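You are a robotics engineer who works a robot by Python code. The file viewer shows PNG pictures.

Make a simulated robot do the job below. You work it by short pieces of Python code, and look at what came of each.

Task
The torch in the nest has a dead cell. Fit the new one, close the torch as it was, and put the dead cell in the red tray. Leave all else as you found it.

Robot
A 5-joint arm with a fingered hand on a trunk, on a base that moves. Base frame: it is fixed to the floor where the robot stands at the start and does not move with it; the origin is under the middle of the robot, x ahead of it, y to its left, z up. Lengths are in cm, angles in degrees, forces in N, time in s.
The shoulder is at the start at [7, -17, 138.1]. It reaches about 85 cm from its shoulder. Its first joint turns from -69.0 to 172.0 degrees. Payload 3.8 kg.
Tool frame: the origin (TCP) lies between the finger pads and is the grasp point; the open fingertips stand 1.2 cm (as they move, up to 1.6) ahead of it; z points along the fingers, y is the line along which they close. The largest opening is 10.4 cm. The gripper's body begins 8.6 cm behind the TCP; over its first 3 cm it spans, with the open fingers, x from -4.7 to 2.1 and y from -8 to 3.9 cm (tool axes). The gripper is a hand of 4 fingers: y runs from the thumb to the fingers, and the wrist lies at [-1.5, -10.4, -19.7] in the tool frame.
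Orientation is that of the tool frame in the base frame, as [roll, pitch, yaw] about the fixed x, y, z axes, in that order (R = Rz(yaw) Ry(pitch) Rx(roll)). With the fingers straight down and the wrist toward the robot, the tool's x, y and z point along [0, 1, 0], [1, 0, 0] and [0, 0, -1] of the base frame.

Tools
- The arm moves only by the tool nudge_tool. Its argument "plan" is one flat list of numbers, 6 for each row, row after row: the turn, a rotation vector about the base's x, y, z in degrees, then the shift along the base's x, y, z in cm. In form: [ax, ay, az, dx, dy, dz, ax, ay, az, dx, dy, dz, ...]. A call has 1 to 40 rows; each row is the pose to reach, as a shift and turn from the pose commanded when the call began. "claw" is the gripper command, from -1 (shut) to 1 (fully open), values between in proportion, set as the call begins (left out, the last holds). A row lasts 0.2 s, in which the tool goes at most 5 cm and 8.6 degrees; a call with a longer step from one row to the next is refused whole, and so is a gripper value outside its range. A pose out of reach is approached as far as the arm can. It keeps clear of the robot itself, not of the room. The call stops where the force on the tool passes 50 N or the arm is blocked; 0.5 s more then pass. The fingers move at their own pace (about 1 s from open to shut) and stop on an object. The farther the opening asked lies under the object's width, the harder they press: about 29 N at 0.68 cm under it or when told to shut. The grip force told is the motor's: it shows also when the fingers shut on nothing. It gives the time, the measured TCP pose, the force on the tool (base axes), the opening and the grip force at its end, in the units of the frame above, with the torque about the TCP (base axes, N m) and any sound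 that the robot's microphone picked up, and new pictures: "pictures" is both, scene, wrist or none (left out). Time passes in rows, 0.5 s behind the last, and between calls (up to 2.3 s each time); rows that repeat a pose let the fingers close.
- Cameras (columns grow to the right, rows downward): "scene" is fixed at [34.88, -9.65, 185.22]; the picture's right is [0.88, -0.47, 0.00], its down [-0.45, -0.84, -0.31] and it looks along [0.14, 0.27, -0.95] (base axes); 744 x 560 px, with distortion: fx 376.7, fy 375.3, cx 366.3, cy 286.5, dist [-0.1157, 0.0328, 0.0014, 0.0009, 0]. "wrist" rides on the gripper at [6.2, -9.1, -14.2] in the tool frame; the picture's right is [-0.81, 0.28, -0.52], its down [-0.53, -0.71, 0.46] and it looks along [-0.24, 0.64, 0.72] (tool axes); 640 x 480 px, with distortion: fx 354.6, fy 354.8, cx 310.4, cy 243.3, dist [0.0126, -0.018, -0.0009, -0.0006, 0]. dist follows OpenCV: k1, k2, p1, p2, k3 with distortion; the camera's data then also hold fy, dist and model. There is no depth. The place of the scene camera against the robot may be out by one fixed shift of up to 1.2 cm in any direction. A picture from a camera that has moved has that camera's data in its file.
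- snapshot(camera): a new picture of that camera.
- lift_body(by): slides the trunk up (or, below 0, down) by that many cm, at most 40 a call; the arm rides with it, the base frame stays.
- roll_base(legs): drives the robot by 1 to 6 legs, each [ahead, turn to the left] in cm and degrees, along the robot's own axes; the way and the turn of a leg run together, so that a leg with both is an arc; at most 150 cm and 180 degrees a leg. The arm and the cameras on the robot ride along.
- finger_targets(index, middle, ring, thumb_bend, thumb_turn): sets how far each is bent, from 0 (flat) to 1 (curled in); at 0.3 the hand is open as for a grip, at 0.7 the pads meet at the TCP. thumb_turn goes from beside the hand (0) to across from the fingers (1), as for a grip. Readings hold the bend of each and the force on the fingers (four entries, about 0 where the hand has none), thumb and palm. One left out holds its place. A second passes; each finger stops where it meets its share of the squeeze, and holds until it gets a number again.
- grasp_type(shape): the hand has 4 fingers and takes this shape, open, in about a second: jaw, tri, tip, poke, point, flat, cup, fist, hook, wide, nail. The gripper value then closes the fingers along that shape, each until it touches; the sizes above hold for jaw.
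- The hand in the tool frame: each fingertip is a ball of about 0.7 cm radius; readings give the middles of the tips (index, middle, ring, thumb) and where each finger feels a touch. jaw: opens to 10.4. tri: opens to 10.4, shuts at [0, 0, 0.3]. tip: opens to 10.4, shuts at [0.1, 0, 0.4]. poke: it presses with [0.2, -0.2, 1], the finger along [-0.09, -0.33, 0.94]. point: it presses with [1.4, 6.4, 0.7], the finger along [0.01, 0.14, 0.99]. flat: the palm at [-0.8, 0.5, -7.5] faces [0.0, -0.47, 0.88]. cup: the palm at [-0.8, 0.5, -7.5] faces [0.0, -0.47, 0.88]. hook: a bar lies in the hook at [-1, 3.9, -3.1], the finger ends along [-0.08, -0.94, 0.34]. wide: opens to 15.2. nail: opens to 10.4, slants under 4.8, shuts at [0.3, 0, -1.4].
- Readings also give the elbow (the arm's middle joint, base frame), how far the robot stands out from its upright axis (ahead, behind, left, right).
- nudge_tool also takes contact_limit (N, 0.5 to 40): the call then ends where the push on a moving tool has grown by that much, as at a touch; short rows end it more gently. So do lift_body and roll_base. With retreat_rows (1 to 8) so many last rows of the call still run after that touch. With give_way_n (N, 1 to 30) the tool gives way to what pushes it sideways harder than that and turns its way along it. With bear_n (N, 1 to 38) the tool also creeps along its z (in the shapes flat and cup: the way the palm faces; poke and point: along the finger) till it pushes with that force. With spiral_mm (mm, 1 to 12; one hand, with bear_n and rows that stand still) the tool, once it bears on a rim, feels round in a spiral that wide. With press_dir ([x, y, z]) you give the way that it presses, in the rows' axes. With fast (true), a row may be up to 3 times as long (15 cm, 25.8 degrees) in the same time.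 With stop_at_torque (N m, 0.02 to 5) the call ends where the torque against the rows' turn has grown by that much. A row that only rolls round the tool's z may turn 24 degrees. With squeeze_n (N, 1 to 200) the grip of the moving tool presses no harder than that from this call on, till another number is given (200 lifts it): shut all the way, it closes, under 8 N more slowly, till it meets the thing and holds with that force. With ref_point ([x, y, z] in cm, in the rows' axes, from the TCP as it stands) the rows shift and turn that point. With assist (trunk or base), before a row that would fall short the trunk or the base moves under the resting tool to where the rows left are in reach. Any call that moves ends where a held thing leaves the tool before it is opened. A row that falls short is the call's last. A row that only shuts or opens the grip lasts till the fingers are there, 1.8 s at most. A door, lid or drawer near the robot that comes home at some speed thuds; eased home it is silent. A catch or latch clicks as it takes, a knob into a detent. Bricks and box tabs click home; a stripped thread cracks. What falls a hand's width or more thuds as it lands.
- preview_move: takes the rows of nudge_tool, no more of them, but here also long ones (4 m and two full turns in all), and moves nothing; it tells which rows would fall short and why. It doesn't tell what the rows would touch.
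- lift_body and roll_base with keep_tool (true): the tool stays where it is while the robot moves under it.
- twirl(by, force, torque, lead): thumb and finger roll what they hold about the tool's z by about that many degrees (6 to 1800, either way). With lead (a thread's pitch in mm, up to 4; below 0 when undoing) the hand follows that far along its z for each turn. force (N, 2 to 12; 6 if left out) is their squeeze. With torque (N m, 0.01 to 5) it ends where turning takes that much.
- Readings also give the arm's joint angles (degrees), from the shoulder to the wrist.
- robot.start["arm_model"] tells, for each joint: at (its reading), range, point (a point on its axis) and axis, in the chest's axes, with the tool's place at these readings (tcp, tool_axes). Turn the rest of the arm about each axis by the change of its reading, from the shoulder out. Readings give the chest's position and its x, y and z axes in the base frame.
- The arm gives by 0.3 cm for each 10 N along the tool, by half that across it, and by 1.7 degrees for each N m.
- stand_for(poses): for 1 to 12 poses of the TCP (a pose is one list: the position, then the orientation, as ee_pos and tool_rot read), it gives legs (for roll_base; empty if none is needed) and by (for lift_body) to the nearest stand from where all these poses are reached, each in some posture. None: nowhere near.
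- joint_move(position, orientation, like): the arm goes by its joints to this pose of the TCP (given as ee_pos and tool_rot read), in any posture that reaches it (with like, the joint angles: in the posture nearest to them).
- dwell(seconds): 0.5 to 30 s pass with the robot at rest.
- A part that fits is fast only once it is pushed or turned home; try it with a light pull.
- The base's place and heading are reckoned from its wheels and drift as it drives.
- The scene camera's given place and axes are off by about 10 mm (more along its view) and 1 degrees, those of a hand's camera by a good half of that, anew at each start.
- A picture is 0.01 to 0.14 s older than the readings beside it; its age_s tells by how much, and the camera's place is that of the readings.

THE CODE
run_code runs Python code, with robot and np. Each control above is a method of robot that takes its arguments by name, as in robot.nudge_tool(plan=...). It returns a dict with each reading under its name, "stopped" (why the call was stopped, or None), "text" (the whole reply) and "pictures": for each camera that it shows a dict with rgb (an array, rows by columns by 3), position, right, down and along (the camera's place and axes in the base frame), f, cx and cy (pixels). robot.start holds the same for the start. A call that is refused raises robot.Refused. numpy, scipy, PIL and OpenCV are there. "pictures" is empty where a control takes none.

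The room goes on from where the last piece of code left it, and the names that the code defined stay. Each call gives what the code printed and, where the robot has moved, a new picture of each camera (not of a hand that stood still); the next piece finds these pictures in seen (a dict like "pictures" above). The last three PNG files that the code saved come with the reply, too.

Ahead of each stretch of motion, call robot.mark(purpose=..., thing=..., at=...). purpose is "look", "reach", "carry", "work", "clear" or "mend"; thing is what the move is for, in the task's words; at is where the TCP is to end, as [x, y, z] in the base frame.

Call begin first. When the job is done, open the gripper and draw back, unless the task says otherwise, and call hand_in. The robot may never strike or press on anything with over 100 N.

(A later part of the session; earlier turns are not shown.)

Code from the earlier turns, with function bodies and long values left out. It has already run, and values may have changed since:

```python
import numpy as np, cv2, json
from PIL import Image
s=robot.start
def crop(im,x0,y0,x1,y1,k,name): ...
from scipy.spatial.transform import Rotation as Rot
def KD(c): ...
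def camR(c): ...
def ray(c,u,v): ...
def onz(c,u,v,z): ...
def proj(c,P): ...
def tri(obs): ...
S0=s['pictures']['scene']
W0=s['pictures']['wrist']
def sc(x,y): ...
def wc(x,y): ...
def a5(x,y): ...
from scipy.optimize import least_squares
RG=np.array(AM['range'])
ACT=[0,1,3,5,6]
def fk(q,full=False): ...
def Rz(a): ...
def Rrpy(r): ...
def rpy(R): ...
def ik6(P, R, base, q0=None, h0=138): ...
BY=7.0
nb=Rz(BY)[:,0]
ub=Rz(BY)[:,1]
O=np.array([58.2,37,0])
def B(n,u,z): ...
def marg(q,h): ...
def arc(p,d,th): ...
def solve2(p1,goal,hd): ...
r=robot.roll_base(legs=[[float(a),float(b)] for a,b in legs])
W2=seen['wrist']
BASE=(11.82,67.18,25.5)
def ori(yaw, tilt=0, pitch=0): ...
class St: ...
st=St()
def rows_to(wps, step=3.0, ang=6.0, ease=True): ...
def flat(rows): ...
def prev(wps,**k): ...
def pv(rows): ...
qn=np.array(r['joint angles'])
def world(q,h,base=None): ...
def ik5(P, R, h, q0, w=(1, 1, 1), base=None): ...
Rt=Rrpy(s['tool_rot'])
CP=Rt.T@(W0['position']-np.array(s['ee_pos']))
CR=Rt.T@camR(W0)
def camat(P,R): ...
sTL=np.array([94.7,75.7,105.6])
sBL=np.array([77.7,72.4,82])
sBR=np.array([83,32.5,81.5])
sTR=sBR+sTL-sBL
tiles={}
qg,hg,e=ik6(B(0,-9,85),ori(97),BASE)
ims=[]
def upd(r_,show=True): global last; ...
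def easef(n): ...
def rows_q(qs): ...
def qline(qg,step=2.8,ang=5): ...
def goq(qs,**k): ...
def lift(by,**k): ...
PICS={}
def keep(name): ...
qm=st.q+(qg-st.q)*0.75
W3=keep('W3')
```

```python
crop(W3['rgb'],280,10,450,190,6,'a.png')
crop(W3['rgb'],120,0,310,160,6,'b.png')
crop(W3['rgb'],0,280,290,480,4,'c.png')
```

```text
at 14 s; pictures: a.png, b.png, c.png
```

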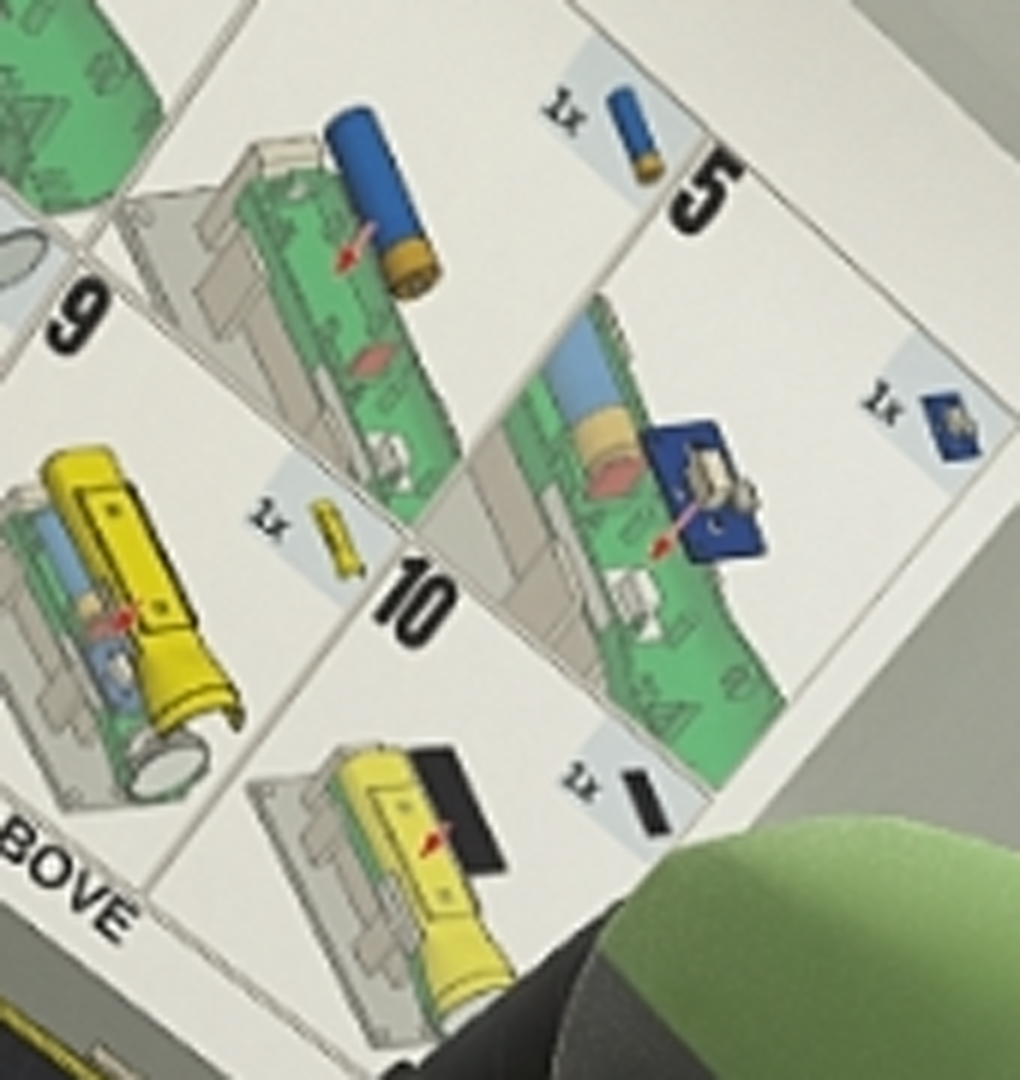

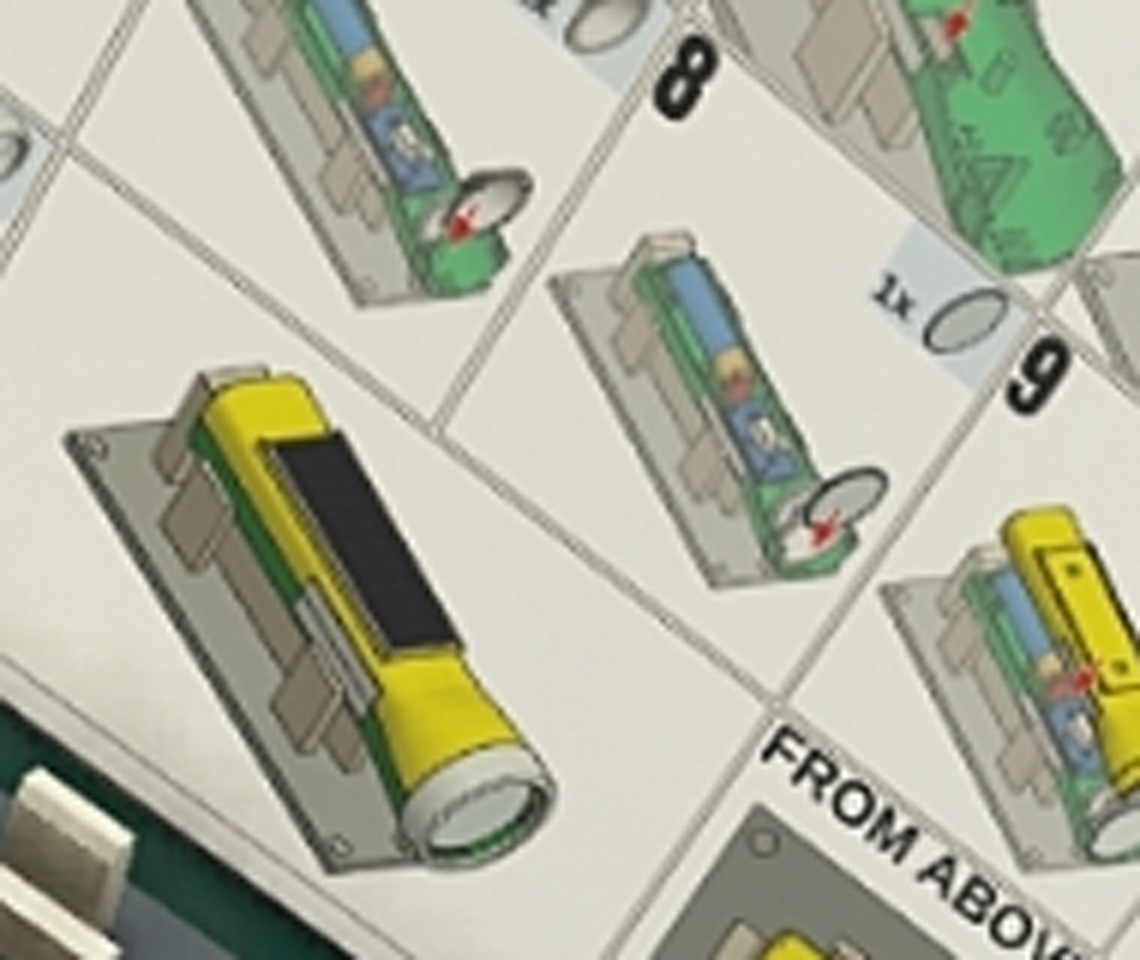

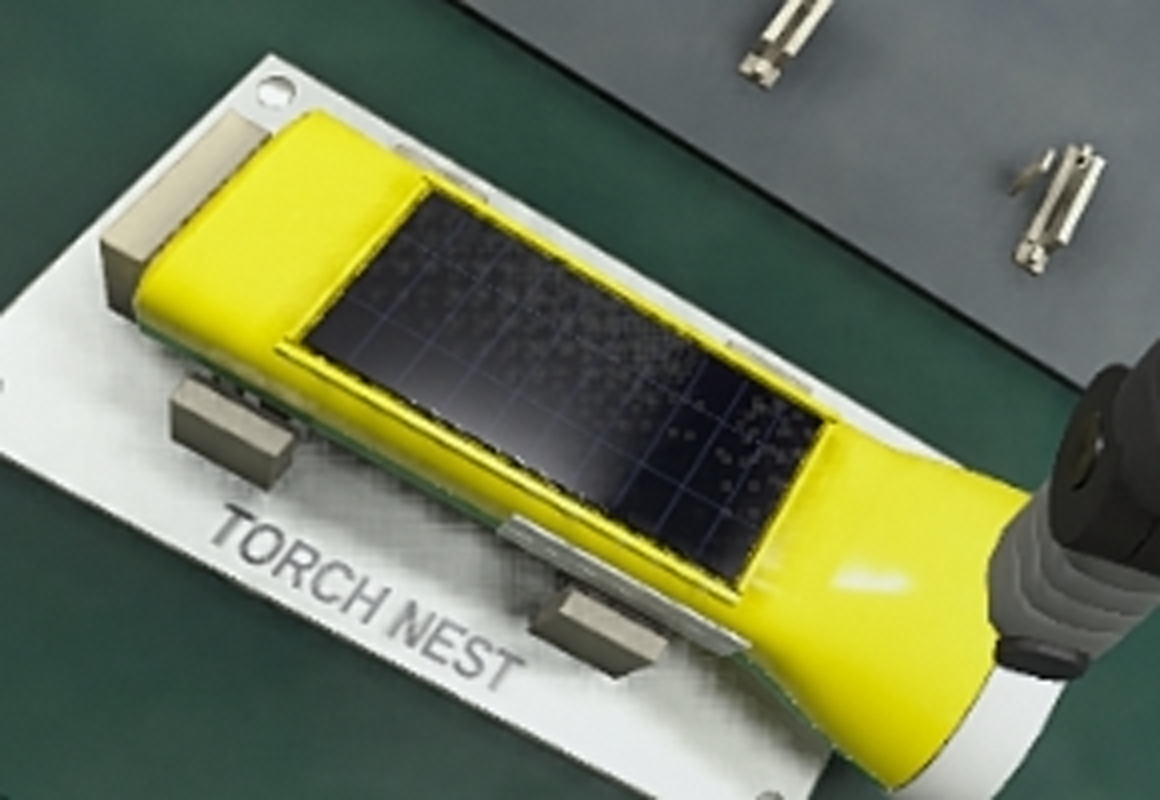

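```python
goq(qline(qg))
upd(robot.grasp_type(shape='tip'));print(last['fingertips'],last['bend'])
W4=keep('W4')
crop(W4['rgb'],0,160,340,440,3,'a.png')
```

```text
t 15.6 pos [59.21, 28.04, 94.22] rot [-179.9, -0.2, 97.3] F [0.1, 0.1, 0.0] T [-0.03, 0.0, -0.05] w 10.37 gf 0.0 h 147.09 q [-50.1  68.3  84.5  -6.1  82.8] stop None
    joints allow a turn about the tool's z of: [0.0, 0.0]
t 16.5 pos [59.17, 28.03, 94.24] rot [-179.9, -0.1, 97.3] F [0.8, -0.6, 0.8] T [0.01, -0.02, 0.0] w 10.35 gf 0.0 h 147.09 q [-50.2  68.4  84.5  -6.2  82.8] stop None
[[0.05, 5.84, 0.31], [-0.84, -0.28, -4.44], [-2.52, -0.68, -5.1], [0.02, -5.87, 0.26]] [0.31, 0.92, 0.93, 0.3, 0.97]
at 17 s; pictures: scene, wrist, a.png
```

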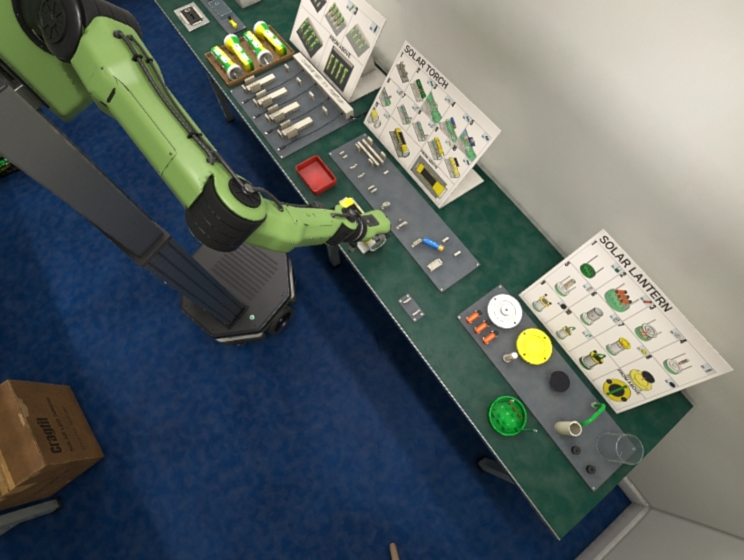

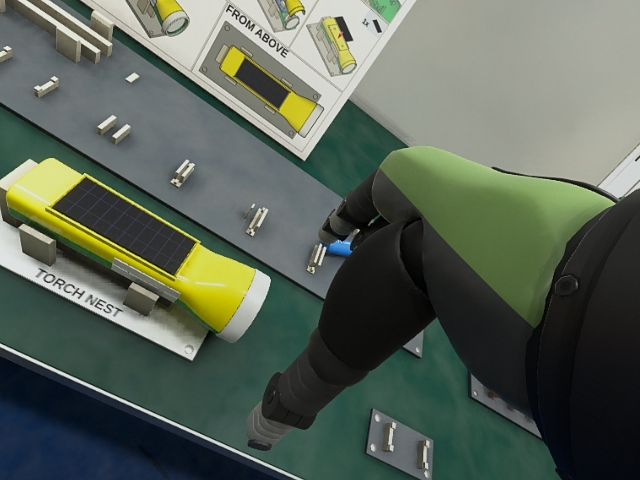

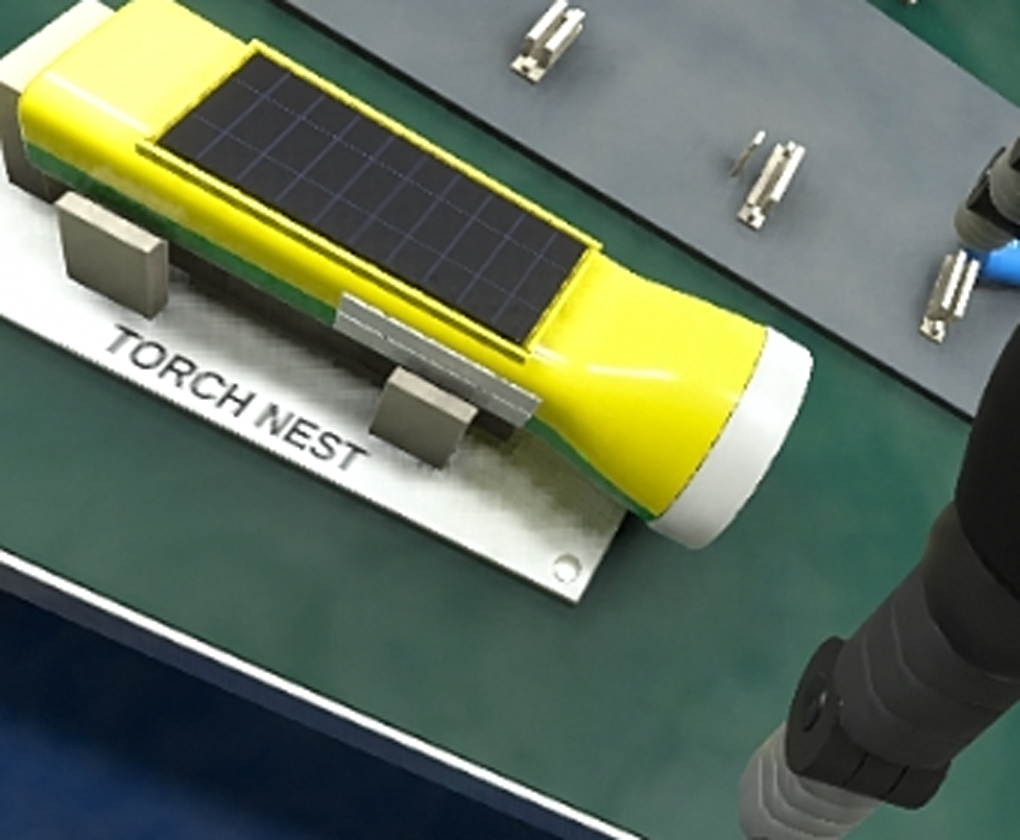

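```python
def gcrop(c,x0,y0,x1,y1,k,name,pts=None,grid=10,gamma=1.0,lines=None):
    im=c['rgb'] if isinstance(c,dict) else c
    a=im[y0:y1,x0:x1].astype(np.float32)/255
    a=(np.clip(a,0,1)**gamma*255).astype(np.uint8)
    z=np.ascontiguousarray(cv2.resize(a,None,fx=k,fy=k,interpolation=cv2.INTER_CUBIC))
    T=lambda x,y:(int(round((x-x0+.5)*k-.5)),int(round((y-y0+.5)*k-.5)))
    if grid:
        for x in range((x0//grid+1)*grid,x1,grid):
            X=T(x,0)[0];cv2.line(z,(X,0),(X,8),(255,0,255),1);cv2.putText(z,str(x),(X-12,20),0,0.36,(255,0,255),1)
        for y in range((y0//grid+1)*grid,y1,grid):
            Y=T(0,y)[1];cv2.line(z,(0,Y),(8,Y),(255,0,255),1);cv2.putText(z,str(y),(10,Y+4),0,0.36,(255,0,255),1)
    if pts is not None:
        for p in pts: cv2.drawMarker(z,T(*p),(255,0,0),cv2.MARKER_CROSS,9,1)
    if lines is not None:
        for L in lines: cv2.polylines(z,[np.array([T(*p) for p in L],np.int32)],False,(255,0,0),1,cv2.LINE_AA)
    if name: Image.fromarray(z).save(name)
    return z
def sphere_outline(c,C,rad):
    o=np.array(c['position']);d=C-o;D=np.linalg.norm(d);d/=D
    a=np.cross(d,[0.3,0.2,1]);a/=np.linalg.norm(a);b=np.cross(d,a);t=np.linspace(0,2*np.pi,50)
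    return proj(c,C-d*rad*rad/D+np.sqrt(1-rad*rad/D/D)*rad*(np.outer(np.cos(t),a)+np.outer(np.sin(t),b)))
tp=[W4['P']+W4['R']@np.array(t) for t in W4['tips']]
A=gcrop(W4,235,400,305,460,8,None,lines=[sphere_outline(W4,tp[3],0.7)],gamma=0.6)
Bq=gcrop(W4,305,200,375,260,8,None,lines=[sphere_outline(W4,tp[0],0.7)],gamma=0.6)
Image.fromarray(np.hstack([A,Bq])).save('a.png')
gcrop(W4,0,145,140,305,7,'b.png');gcrop(W4,130,220,290,370,7,'c.png')
for nm in PICS:
    c=PICS[nm];print(nm,c['R'].T@(c['position']-c['P']),Rot.from_matrix(CR.T@c['R'].T@camR(c)).as_rotvec(degrees=True))
```

```text
W2 [  6.28  -9.04 -14.16] [ 0.2   0.07 -0.01]
W3 [  5.95  -8.9  -14.27] [ 0.14 -0.01  0.04]
W4 [  6.37  -9.02 -14.18] [0.07 0.13 0.14]
at 17 s; pictures: a.png, b.png, c.png
```

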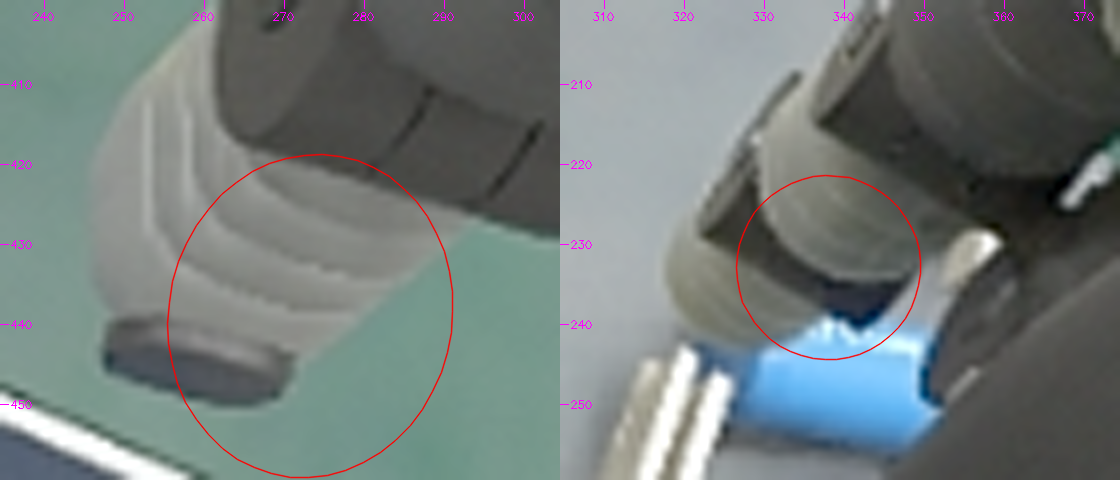

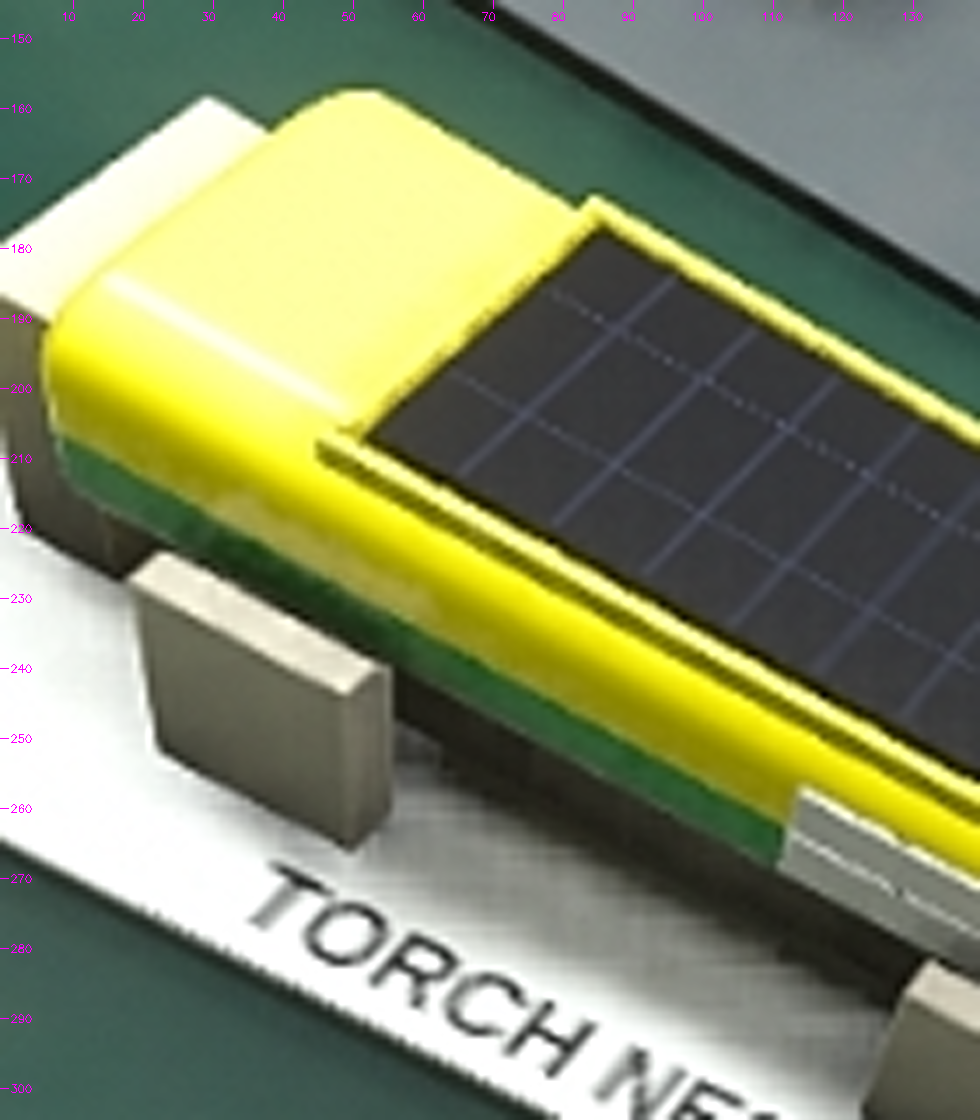

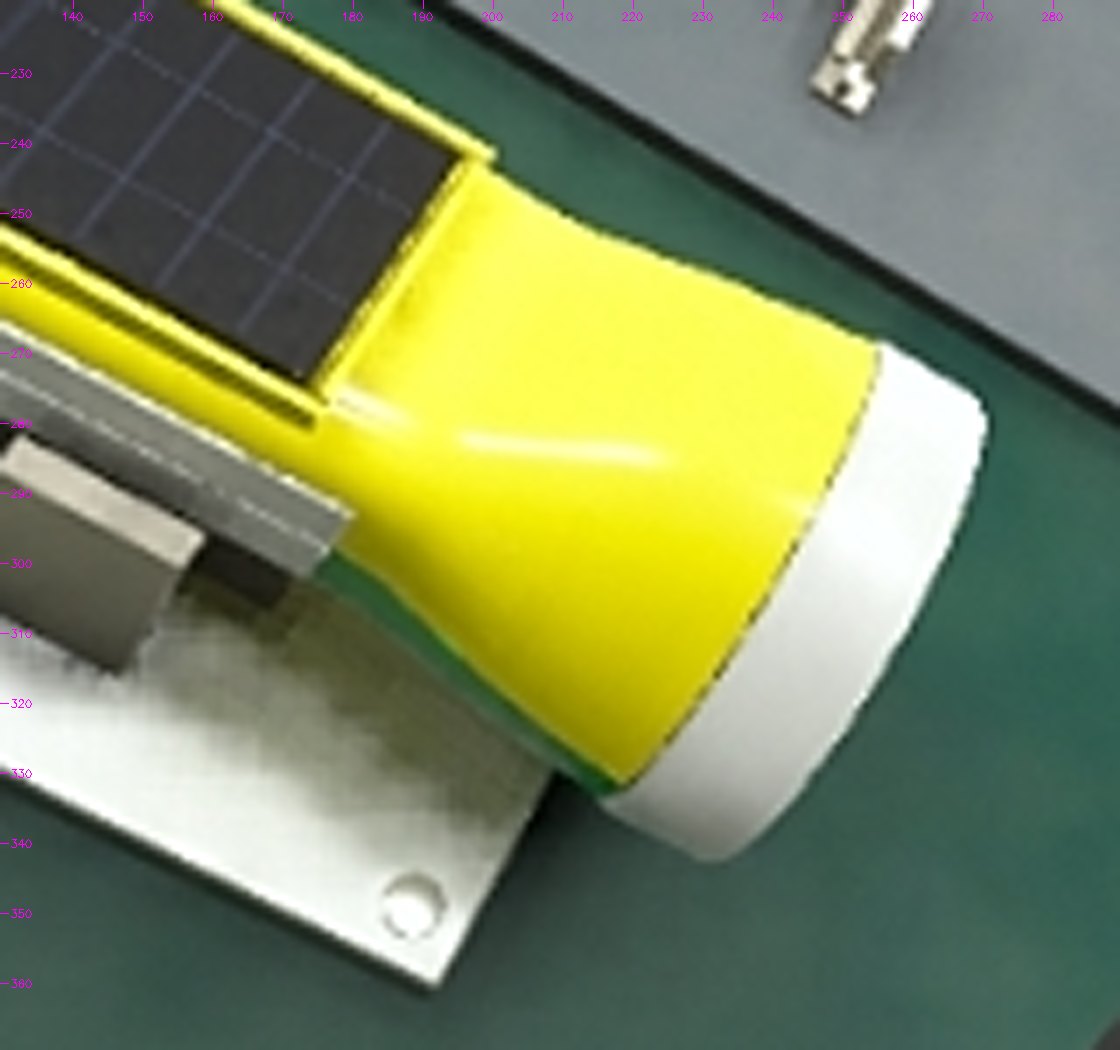

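```python
hm=np.zeros((480,640),np.uint8)
cv2.fillPoly(hm,[np.array([(238,455),(240,405),(268,365),(312,325),(330,275),(305,235),(335,185),(375,160),(400,138),(500,158),(600,175),(640,175),(640,480),(520,480),(515,420),(470,385),(435,335),(345,400),(285,460)],np.int32)],255)
MASK=255-hm
sift=cv2.SIFT_create(contrastThreshold=0.02)
def feats(c,k=3):
    if 'kp' not in c:
        g=cv2.resize(cv2.cvtColor(c['rgb'],cv2.COLOR_RGB2GRAY),None,fx=k,fy=k,interpolation=cv2.INTER_CUBIC)
        kp,de=sift.detectAndCompute(g,cv2.resize(c.get('mask',MASK),None,fx=k,fy=k,interpolation=cv2.INTER_NEAREST))
        c['kp']=np.array([((p.pt[0]+.25)/k-.5,(p.pt[1]+.25)/k-.5,p.size/k) for p in kp]);c['de']=de
    return c['kp'],c['de']
def match(a,b,tol=0.6,ratio=0.75):
    ka,da=feats(a);kb,db=feats(b);out=[];seen_=set()
    for m,n in cv2.BFMatcher().knnMatch(da,db,k=2):
        if m.distance<ratio*n.distance and ka[m.queryIdx,2]<8:
            pa=ka[m.queryIdx,:2];pb=kb[m.trainIdx,:2]
            key=tuple(np.round(pa));
            if key in seen_: continue
            P,e=tri([(a,*pa),(b,*pb)])
            if max(e)<tol and 78<P[2]<110: out.append((pa,pb,P,e));seen_.add(key)
    return out
W2=PICS['W2']
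for a,b in(('W2','W3'),('W3','W4'),('W2','W4')):
    m=match(PICS[a],PICS[b]);print(a,b,len(m),np.median([x[3][0] for x in m]) if m else None)
gcrop(W3,0,285,140,440,7,'a.png');gcrop(W3,120,350,290,480,7,'b.png');gcrop(W3,0,60,290,360,4,'c.png')
```

```text
W2 W3 57 0.02
W3 W4 327 0.14
W2 W4 10 0.1
at 17 s; pictures: a.png, b.png, c.png
```

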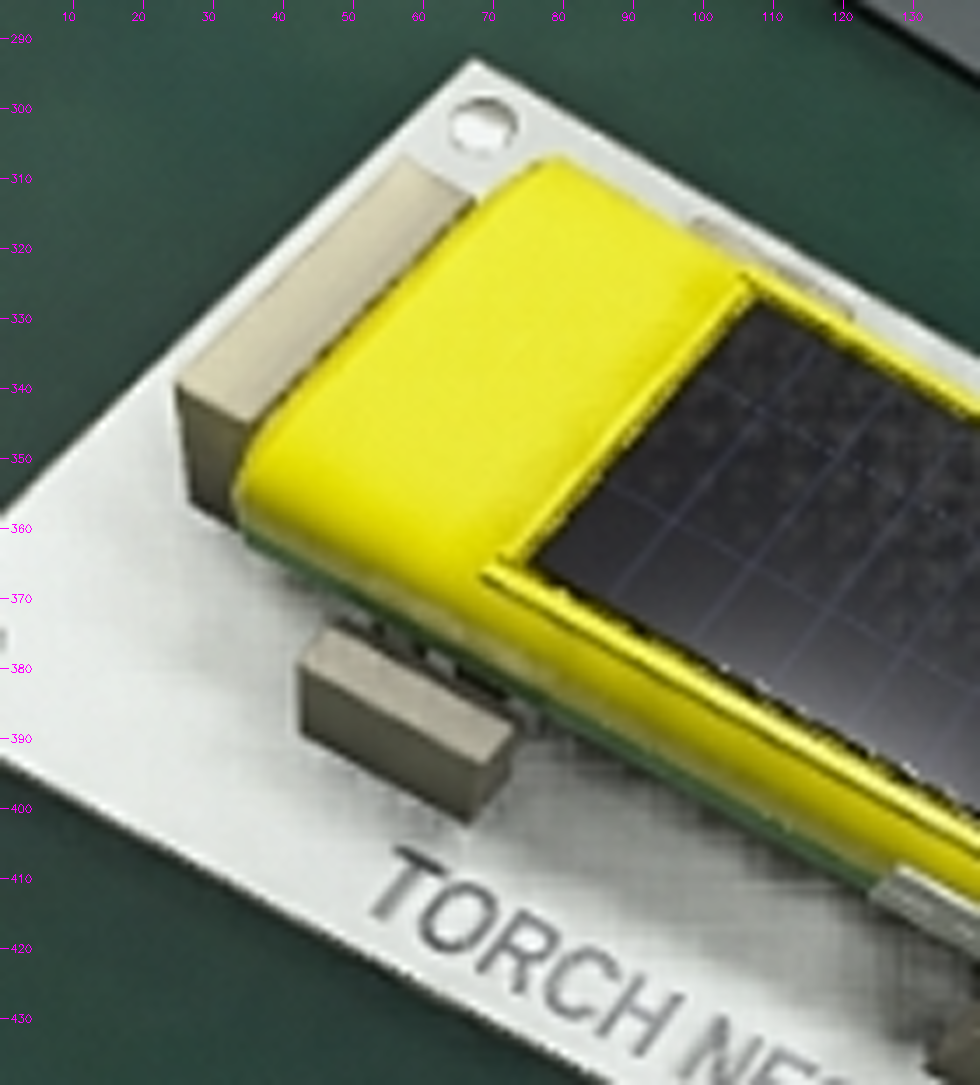

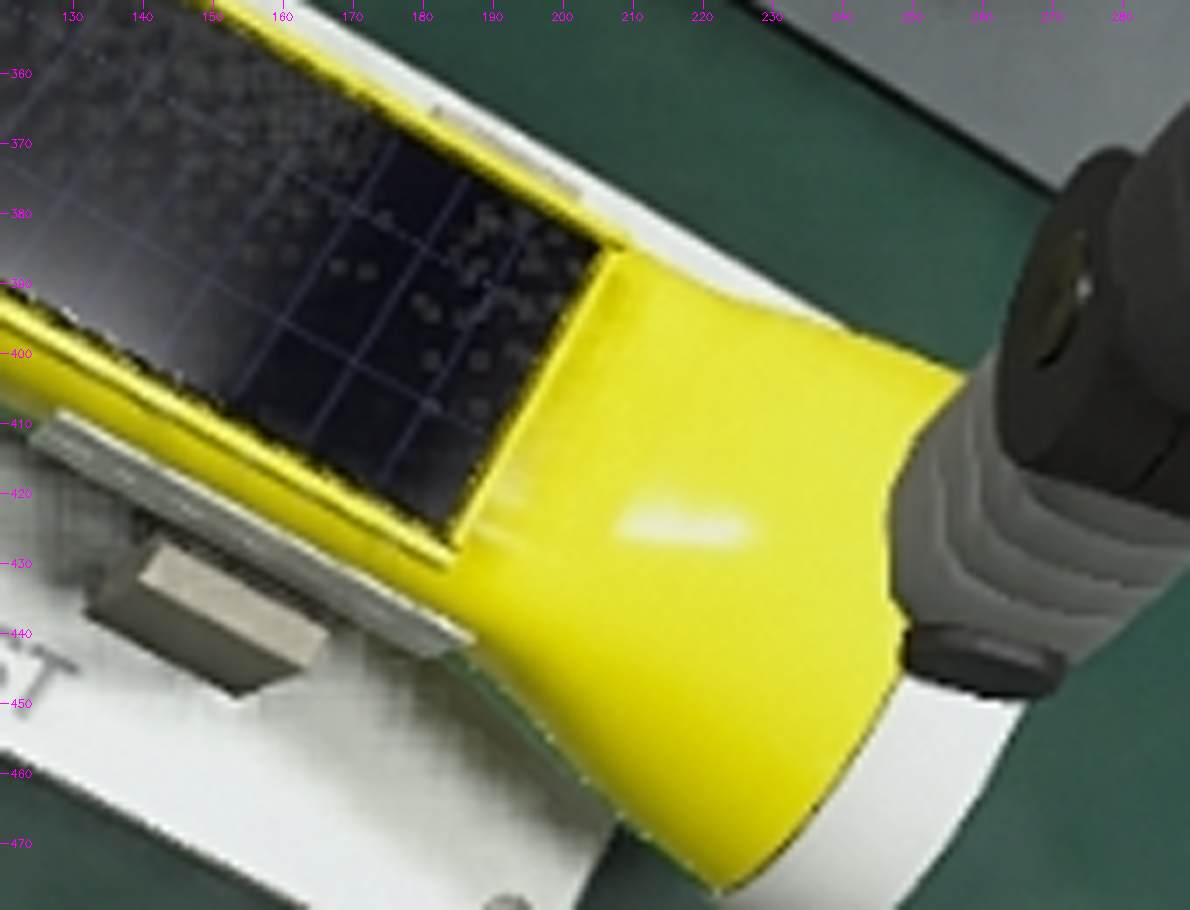

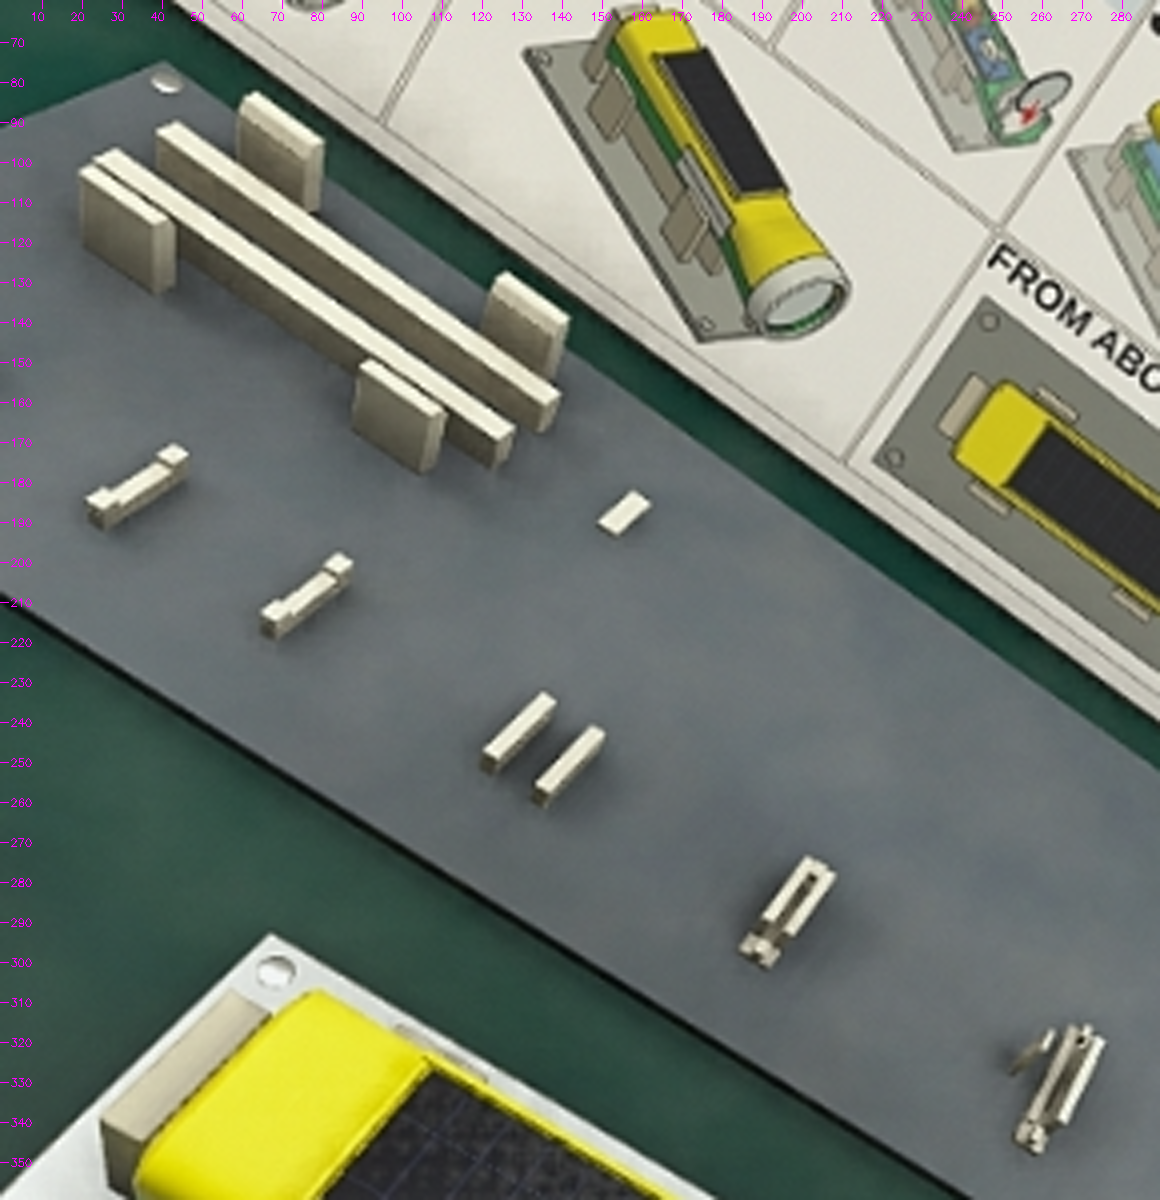

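```python
from scipy.sparse import lil_matrix
CPn=np.array([6.2,-9.1,-14.2])
CRn=Rot.from_matrix(np.array([Rt.T@camR(W0)]+[c['R'].T@camR(c) for c in PICS.values()])).mean().as_matrix()
Kw,Dw=KD(W0)
def projw(Pc):
    x=Pc[:,0]/Pc[:,2];y=Pc[:,1]/Pc[:,2];r2=x*x+y*y;k1,k2,p1,p2,k3=Dw;g=1+k1*r2+k2*r2*r2
    return np.c_[Kw[0,0]*(x*g+2*p1*x*y+p2*(r2+2*x*x))+Kw[0,2],Kw[1,1]*(y*g+p1*(r2+2*y*y)+2*p2*x*y)+Kw[1,2]]
def toolpose(c):
    R2=Rot.from_matrix(camR(c)@CRn.T).as_matrix();P2=c['position']-R2@CPn
    return (c['P']+P2)/2,Rot.from_matrix(np.array([c['R'],R2])).mean().as_matrix()
MAN={'pTF':{'W3':(108.5,326.3),'W4':(85.7,176.6)},'pTN':{'W3':(74.7,365.2),'W4':(51.5,207.0)},'pHN':{'W3':(183.5,427.5),'W4':(174.3,275.0)},'pHF':{'W3':(205.7,385.2),'W4':(195.7,241.7)},
'p1a':{'W3':(42.2,379.3),'W4':(18,227.3)},'p1b':{'W3':(46.7,373.8),'W4':(23,222.8)},'p1c':{'W3':(73.7,388.7),'W4':(54.8,239.5)},'p1d':{'W3':(69,394),'W4':(49,243.7)},'p1e':{'W3':(66.5,402.3),'W4':(49.8,266)},'p1f':{'W3':(42.5,389.3),'W4':(22.3,251.5)},
'p2a':{'W3':(139.3,432.3),'W4':(129.3,286.5)},'p2b':{'W3':(142.7,426.5),'W4':(132.8,281.6)},'p2c':{'W3':(166.5,440.2),'W4':(159,295.8)},'p2d':{'W3':(163,445.5),'W4':(155.3,300.7)},'p2e':{'W3':(153.7,449.3),'W4':(146.3,315.8)},
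'back':{'W3':(57.7,306.8),'W4':(29.3,158)},'sl1':{'W3':(128.3,408),'W4':(114.3,256.7)},'sl2':{'W3':(187.7,440.8),'W4':(180.5,293)}}
TIPOBS=[(np.array([0.02,-5.87,0.26]),(264,429),5.0),(np.array([0.05,5.84,0.31]),(329,232),2.5)]
MC={}
CAL={'x':np.zeros(6)}
def mount(x=None):
    x=CAL['x'] if x is None else x
    return CPn+x[:3],CRn@Rot.from_rotvec(x[3:],degrees=True).as_matrix()
def BA(names,pairs,nmax=60,extra=None):
    tracks=[];keys=[]
    for k,o in MAN.items():
        o={n:v for n,v in o.items() if n in names}
        if len(o)>=2: tracks.append(o);keys.append(k)
    rng=np.random.default_rng(0)
    for a,b in pairs:
        if (a,b) not in MC: MC[a,b]=match(PICS[a],PICS[b])
        m=MC[a,b]
        # spread over the picture
        cells={}
        for x in m: cells.setdefault((int(x[0][0]//25),int(x[0][1]//25)),[]).append(x)
        sel=[];d=0
        while len(sel)<min(nmax,len(m)):
            sel+=[v[d] for v in cells.values() if len(v)>d];d+=1
        for x in sel: tracks.append({a:x[0],b:x[1]})
    X0=np.array([tri([(PICS[n],*v) for n,v in t.items()])[0] for t in tracks])
    TP=[toolpose(PICS[n]) for n in names];nc=len(names)
    oi=np.array([(i,names.index(n)) for i,t in enumerate(tracks) for n in t]);uv=np.array([v for t in tracks for v in t.values()],float)
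    def cams(x):
        cp,cr=mount(x[:6]);out=[]
        for j in range(nc):
            d=x[6+6*j:12+6*j];P=TP[j][0]+d[:3];R=Rot.from_rotvec(d[3:],degrees=True).as_matrix()@TP[j][1]
            out.append((P+R@cp,R@cr,P,R))
        return out
    def f(x):
        cs=cams(x);X=x[6+6*nc:].reshape(-1,3)
        Cp=np.array([c[0] for c in cs])[oi[:,1]];Cr=np.array([c[1] for c in cs])[oi[:,1]]
        e=(projw(np.einsum('ni,nij->nj',X[oi[:,0]]-Cp,Cr))-uv)/0.4
        n2=(e**2).sum(1,keepdims=True);e=e*np.sqrt(4*np.log1p(n2/4)/(n2+1e-12))
        cp,cr=mount(x[:6])
        te=[(projw(((t-cp)@cr)[None])[0]-np.array(p))/sg for t,p,sg in TIPOBS]
        pr=np.r_[x[:3]/0.35,x[3:6]/0.45,(x[6:6+6*nc].reshape(-1,6)/np.array([.07,.07,.07,.08,.08,.08])).ravel()]
        return np.r_[e.ravel(),np.ravel(te),pr]
    x0=np.r_[CAL['x'],np.zeros(6*nc),X0.ravel()]
    m=len(f(x0));Sp=lil_matrix((m,len(x0)),dtype=int)
    for k,(i,j) in enumerate(oi):
        Sp[2*k:2*k+2,:6]=1;Sp[2*k:2*k+2,6+6*j:12+6*j]=1;Sp[2*k:2*k+2,6+6*nc+3*i:9+6*nc+3*i]=1
    b0=2*len(oi);Sp[b0:b0+2*len(TIPOBS),:6]=1
    for k in range(6+6*nc): Sp[b0+2*len(TIPOBS)+k,k]=1
    from scipy.optimize._numdiff import approx_derivative,group_columns
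    from scipy.sparse.linalg import spsolve
    from scipy.sparse import identity
    Sp=Sp.tocsc();G=group_columns(Sp);x=x0;lam=1e-2;r0=f(x)
    for it in range(80):
        J=approx_derivative(f,x,method='2-point',sparsity=(Sp,G));H=(J.T@J).tocsc();g=J.T@r0
        while lam<1e6:
            dx=-spsolve(H+lam*identity(len(x),format='csc'),g);r1=f(x+dx)
            if r1@r1<r0@r0: break
            lam*=5
        else: break
        done=r0@r0-r1@r1<1e-3;x=x+dx;r0=r1;lam/=5
        if done: break
    CAL['x']=x[:6].copy();cs=cams(x)
    cov=np.linalg.inv(H.toarray()+1e-9*np.eye(len(x)))
    print('mount',x[:6],'sd',np.sqrt(np.diag(cov))[:6],'rms px',0.4*np.sqrt(np.mean(r0[:b0]**2)),'tips',r0[b0:b0+2*len(TIPOBS)])
    for j,n in enumerate(names):
        c=PICS[n];M=cs[j][1]
        CAM[n]=dict(rgb=c['rgb'],position=cs[j][0],right=M[:,0],down=M[:,1],along=M[:,2],P=cs[j][2],R=cs[j][3],**{k:c[k] for k in('f','fy','cx','cy','dist')})
        print(n,x[6+6*j:12+6*j])
    X=x[6+6*nc:].reshape(-1,3)
    return {k:X[i] for i,k in enumerate(keys)},X
CAM={}
PTS,X=BA(['W2','W3','W4'],[('W2','W3'),('W3','W4'),('W2','W4')])
def toB(P): P=np.array(P);return np.array([(P-O)@nb,(P-O)@ub,P[...,2]]).T
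for k,v in PTS.items(): print(k,v,toB(v))
```

```text
mount [-0.25 -0.11 -0.28  0.23  0.13  0.34] sd [0.15 0.18 0.24 0.25 0.29 0.18] rms px 0.27170455807574684 tips [-0.11  0.63  0.5  -0.38]
W2 [-0.01 -0.   -0.02  0.01 -0.02 -0.03]
W3 [ 0.03  0.03 -0.01 -0.02  0.01  0.05]
W4 [-0.02 -0.02  0.03  0.03  0.01 -0.02]
pTF [62.74 43.48 85.73] [ 5.29  5.88 85.73]
pTN [59.61 43.08 85.71] [ 2.14  5.86 85.71]
pHN [60.51 34.78 86.08] [ 2.02 -2.49 86.08]
pHF [63.65 35.24 85.93] [ 5.2  -2.42 85.93]
p1a [58.24 44.19 83.47] [ 0.92  7.13 83.47]
p1b [58.64 44.25 83.47] [ 1.32  7.14 83.47]
p1c [58.92 42.23 83.47] [ 1.35  5.1  83.47]
p1d [58.49 42.22 83.49] [ 0.93  5.14 83.49]
p1e [58.5  42.24 79.97] [ 0.94  5.17 79.97]
p1f [58.24 44.17 80.05] [ 0.91  7.11 80.05]
p2a [59.21 36.76 83.39] [ 0.98 -0.36 83.39]
p2b [59.62 36.82 83.42] [ 1.38 -0.35 83.42]
p2c [59.8  34.84 83.55] [ 1.33 -2.34 83.55]
p2d [59.43 34.81 83.41] [ 0.96 -2.32 83.41]
p2e [59.41 34.8  80.14] [ 0.93 -2.33 80.14]
back [62.04 47.13 84.49] [ 5.05  9.59 84.49]
sl1 [59.69 38.53 84.88] [ 1.66  1.34 84.88]
sl2 [60.3  33.77 84.85] [ 1.69 -3.47 84.85]
at 17 s; pictures: none, as the robot has not moved
```

```python
from scipy.ndimage import map_coordinates,gaussian_filter
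def refine(c,pts,nrm,half=2.5,ch=None,sg=0.6):
    im=c['rgb'].astype(float);out=[]
    chs=[gaussian_filter(im[...,i],sg) for i in range(3)]
    for p,n in zip(pts,nrm):
        t=np.arange(-half,half+1e-6,0.1);xy=np.array(p)+np.outer(t,n)
        v=np.array([map_coordinates(a,[xy[:,1],xy[:,0]],order=3) for a in chs])
        g=np.linalg.norm(np.gradient(v,axis=1),axis=0) if ch is None else np.abs(np.gradient(np.array(ch)@v))
        out.append(xy[np.argmax(g)])
    return np.array(out)
def curve_pts(c,pl,n=16,**k):
    pl=np.array(pl,float);d=np.r_[0,np.cumsum(np.linalg.norm(np.diff(pl,axis=0),axis=1))]
    from scipy.interpolate import interp1d
    F=interp1d(d,pl,axis=0,kind='quadratic' if len(pl)>2 else 'linear');t=np.linspace(0.02*d[-1],0.98*d[-1],n)
    T=F(t+0.01)-F(t-0.01);T/=np.linalg.norm(T,axis=1)[:,None]
    return refine(c,F(t),np.c_[-T[:,1],T[:,0]],**k)
E={}
E['W4','rear']=curve_pts(W4,[(255.3,269.5),(254,276),(249,287),(243,298),(236,310),(229,320),(222,329),(217,333)],ch=(0,0,1))
E['W4','front']=curve_pts(W4,[(269.5,277),(270.3,282),(268,290),(263.5,301),(258,312),(251,323),(244,333),(238,340),(232,342.5)])
E['W3','rear']=curve_pts(W3,[(247.5,448),(243,456),(236,466),(229,473.5),(224,477)],n=8,ch=(0,0,1))
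E['W3','front']=curve_pts(W3,[(265.5,452),(261,461),(255,470),(249,478)],n=8)
def circ(C,a,rad,n=360):
    e1=np.cross(a,[0,0,1.]);e1/=np.linalg.norm(e1);e2=np.cross(e1,a);t=np.linspace(0,2*np.pi,n)
    return C+rad*(np.outer(np.cos(t),e1)+np.outer(np.sin(t),e2))
def d2curve(pts,cv):
    A=cv[:-1];D=cv[1:]-A;out=[]
    for p in pts:
        t=np.clip(((p-A)*D).sum(1)/((D*D).sum(1)+1e-12),0,1);v=p-(A+t[:,None]*D);i=np.argmin((v*v).sum(1))
        out.append(np.linalg.norm(v[i])*np.sign(D[i,0]*v[i,1]-D[i,1]*v[i,0]))
    return np.array(out)
def ringfit(E,x0,yaw=None):
    def model(x):
        a=Rz(x[5] if yaw is None else yaw)[:,1];C=B(*x[:3])
        return {'rear':circ(C+a*x[4]/2,a,x[3]),'front':circ(C-a*x[4]/2,a,x[3])}
    def f(x):
        m=model(x);return np.concatenate([d2curve(p,proj(CAM[n],m[k])) for (n,k),p in E.items()]+[[(x[5]-BY)*0.3]])
    o=least_squares(f,x0,loss='soft_l1',f_scale=0.4);print(o.x,'rms',np.sqrt(np.mean(o.fun**2)));return o.x,model(o.x)
xr,m=ringfit(E,[3.6,-8,84,2.7,1.2,7])
A=gcrop(W4,200,255,290,355,7,None,pts=np.vstack([E['W4','rear'],E['W4','front']]),lines=[proj(CAM['W4'],v) for v in m.values()])
Bq=gcrop(W3,200,380,290,480,7,None,pts=np.vstack([E['W3','rear'],E['W3','front']]),lines=[proj(CAM['W3'],v) for v in m.values()])
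Image.fromarray(np.hstack([A,Bq])).save('a.png')
S4=seen['scene']
gcrop(S4,320,180,420,270,10,'b.png',pts=proj(S0,[tp[0],tp[3],W4['P'],W4['position']]))
print(proj(S0,[PTS[k] for k in('pTF','pTN','pHN','pHF')]))
```

```text
[ 3.68 -7.91 84.05  2.81  1.35  7.2 ] rms 0.4108362795777407
[[364.54 198.69]
 [355.98 204.01]
 [371.8  223.82]
 [380.4  218.37]]
at 17 s; pictures: a.png, b.png
```

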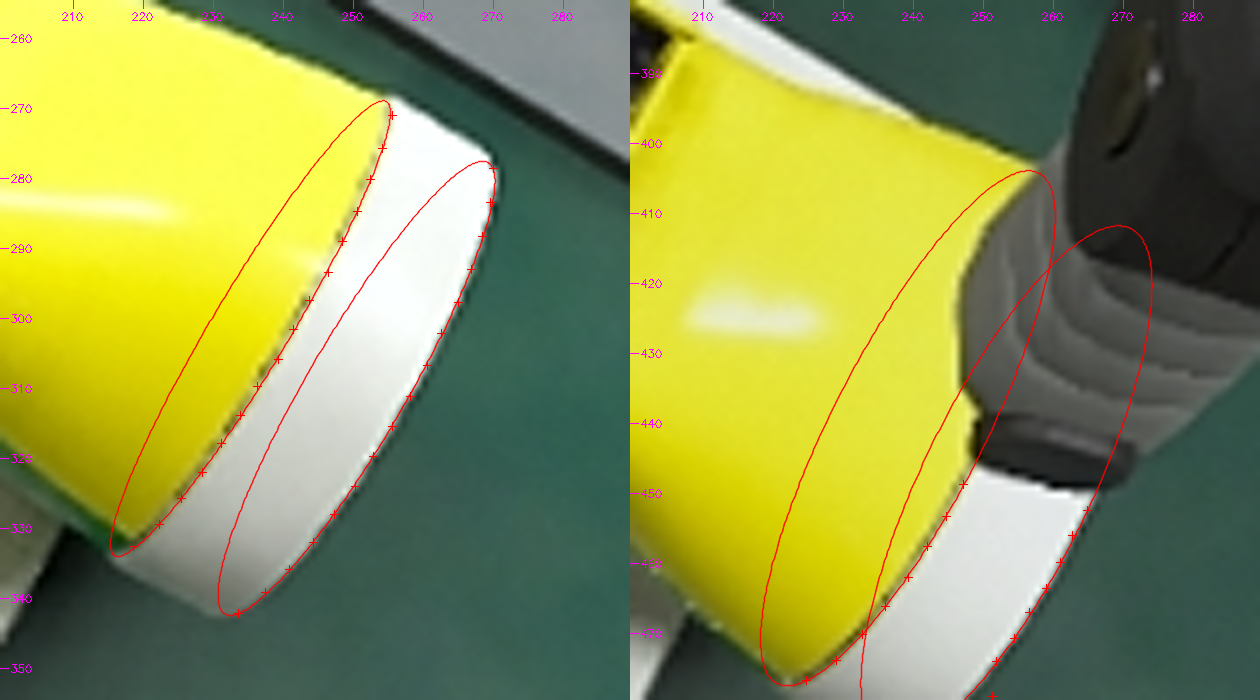

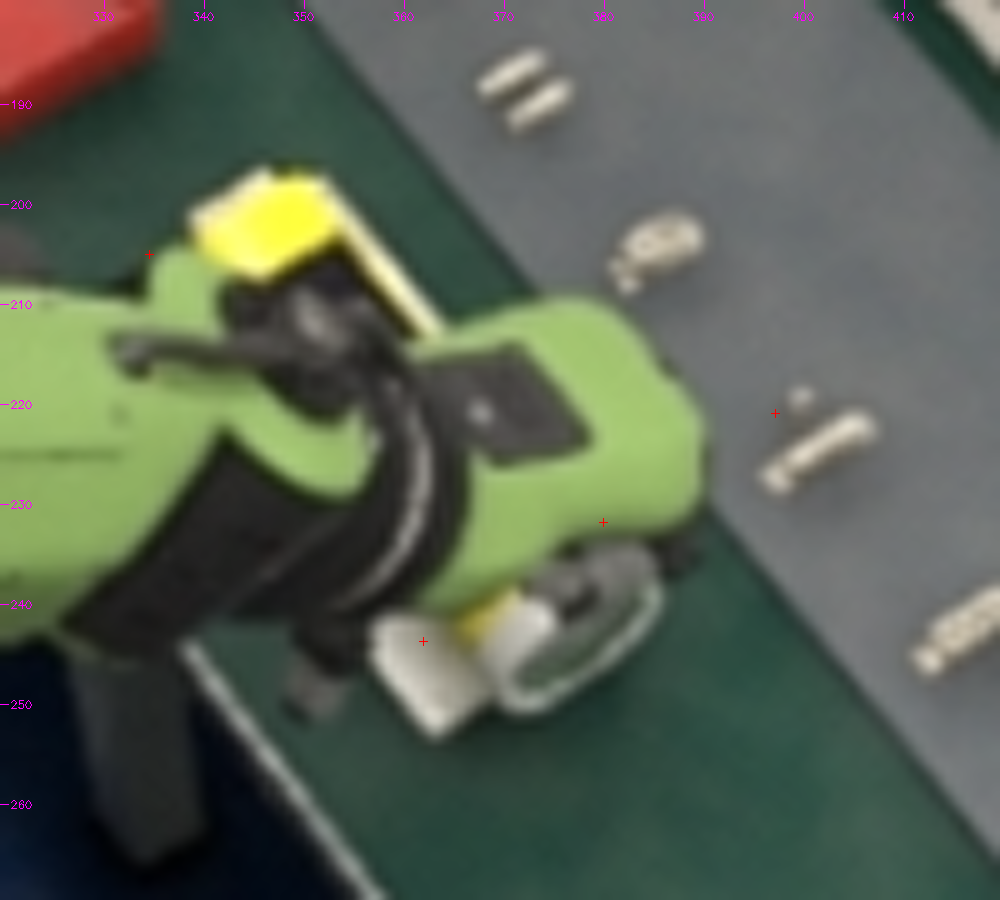

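```python
def claw(w): return float(np.clip(w/5.2-1,-1,1))
RES=[]
def note_res(P,R,q,h):
    p,rr=world(q,h);RES.append(np.r_[P-p,Rot.from_matrix(R@rr.T).as_rotvec(degrees=True)])
for n in CAM: note_res(CAM[n]['P'],CAM[n]['R'],PICS[n]['q'],PICS[n]['h'])
print(np.array(RES))
RING=B(3.68,-7.91,84.05);print(RING)
q1,h1,e=ik6(RING+[0,0,0.5],ori(97),BASE,st.q,st.h);print(q1,h1,e)
robot.mark(purpose="reach",thing="ring at the torch's head",at=[float(v) for v in (RING+[0,0,0.5]).round(1)])
goq(qline(q1,step=1.5),claw=claw(8.0));print(last['fingertips'])
lift(89.0-st.P[2]);print(last['fingertips'])
W5=keep('W5')
```

```text
[[ 0.01 -0.11 -0.01 -0.    0.03  0.  ]
 [ 0.07 -0.11 -0.01  0.   -0.    0.05]
 [ 0.04 -0.04 -0.02  0.16 -0.03  0.01]]
[62.82 29.6  84.05]
[-51.87  76.93   0.    87.73   0.    -9.03  91.66] 134.08094599841996 1.851425437159922e-12
t 17.8 pos [62.93, 29.55, 97.65] rot [180.0, 0.0, 96.6] F [0.3, 0.3, -0.7] T [0.0, 0.01, -0.01] w 8.02 gf 0.1 h 147.11 q [-52.1  77.3  87.9  -9.2  92.4] stop None
    joints allow a turn about the tool's z of: [10.0, 0.0]
[[0.01, 4.63, 0.39], [-0.93, -0.42, -4.77], [-2.57, -0.65, -5.51], [0.01, -4.69, 0.36]]
t 19.4 pos [63.0, 29.63, 89.02] rot [180.0, -0.1, 96.6] F [-0.2, 0.0, 0.3] T [-0.02, 0.02, 0.01] w 8.02 gf 0.0 h 138.24 q [-52.1  77.4  87.9  -9.2  92.5] stop None
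[[0.01, 4.63, 0.39], [-0.93, -0.42, -4.77], [-2.57, -0.65, -5.51], [0.06, -4.79, 0.26]]
at 19 s; pictures: scene, wrist
```

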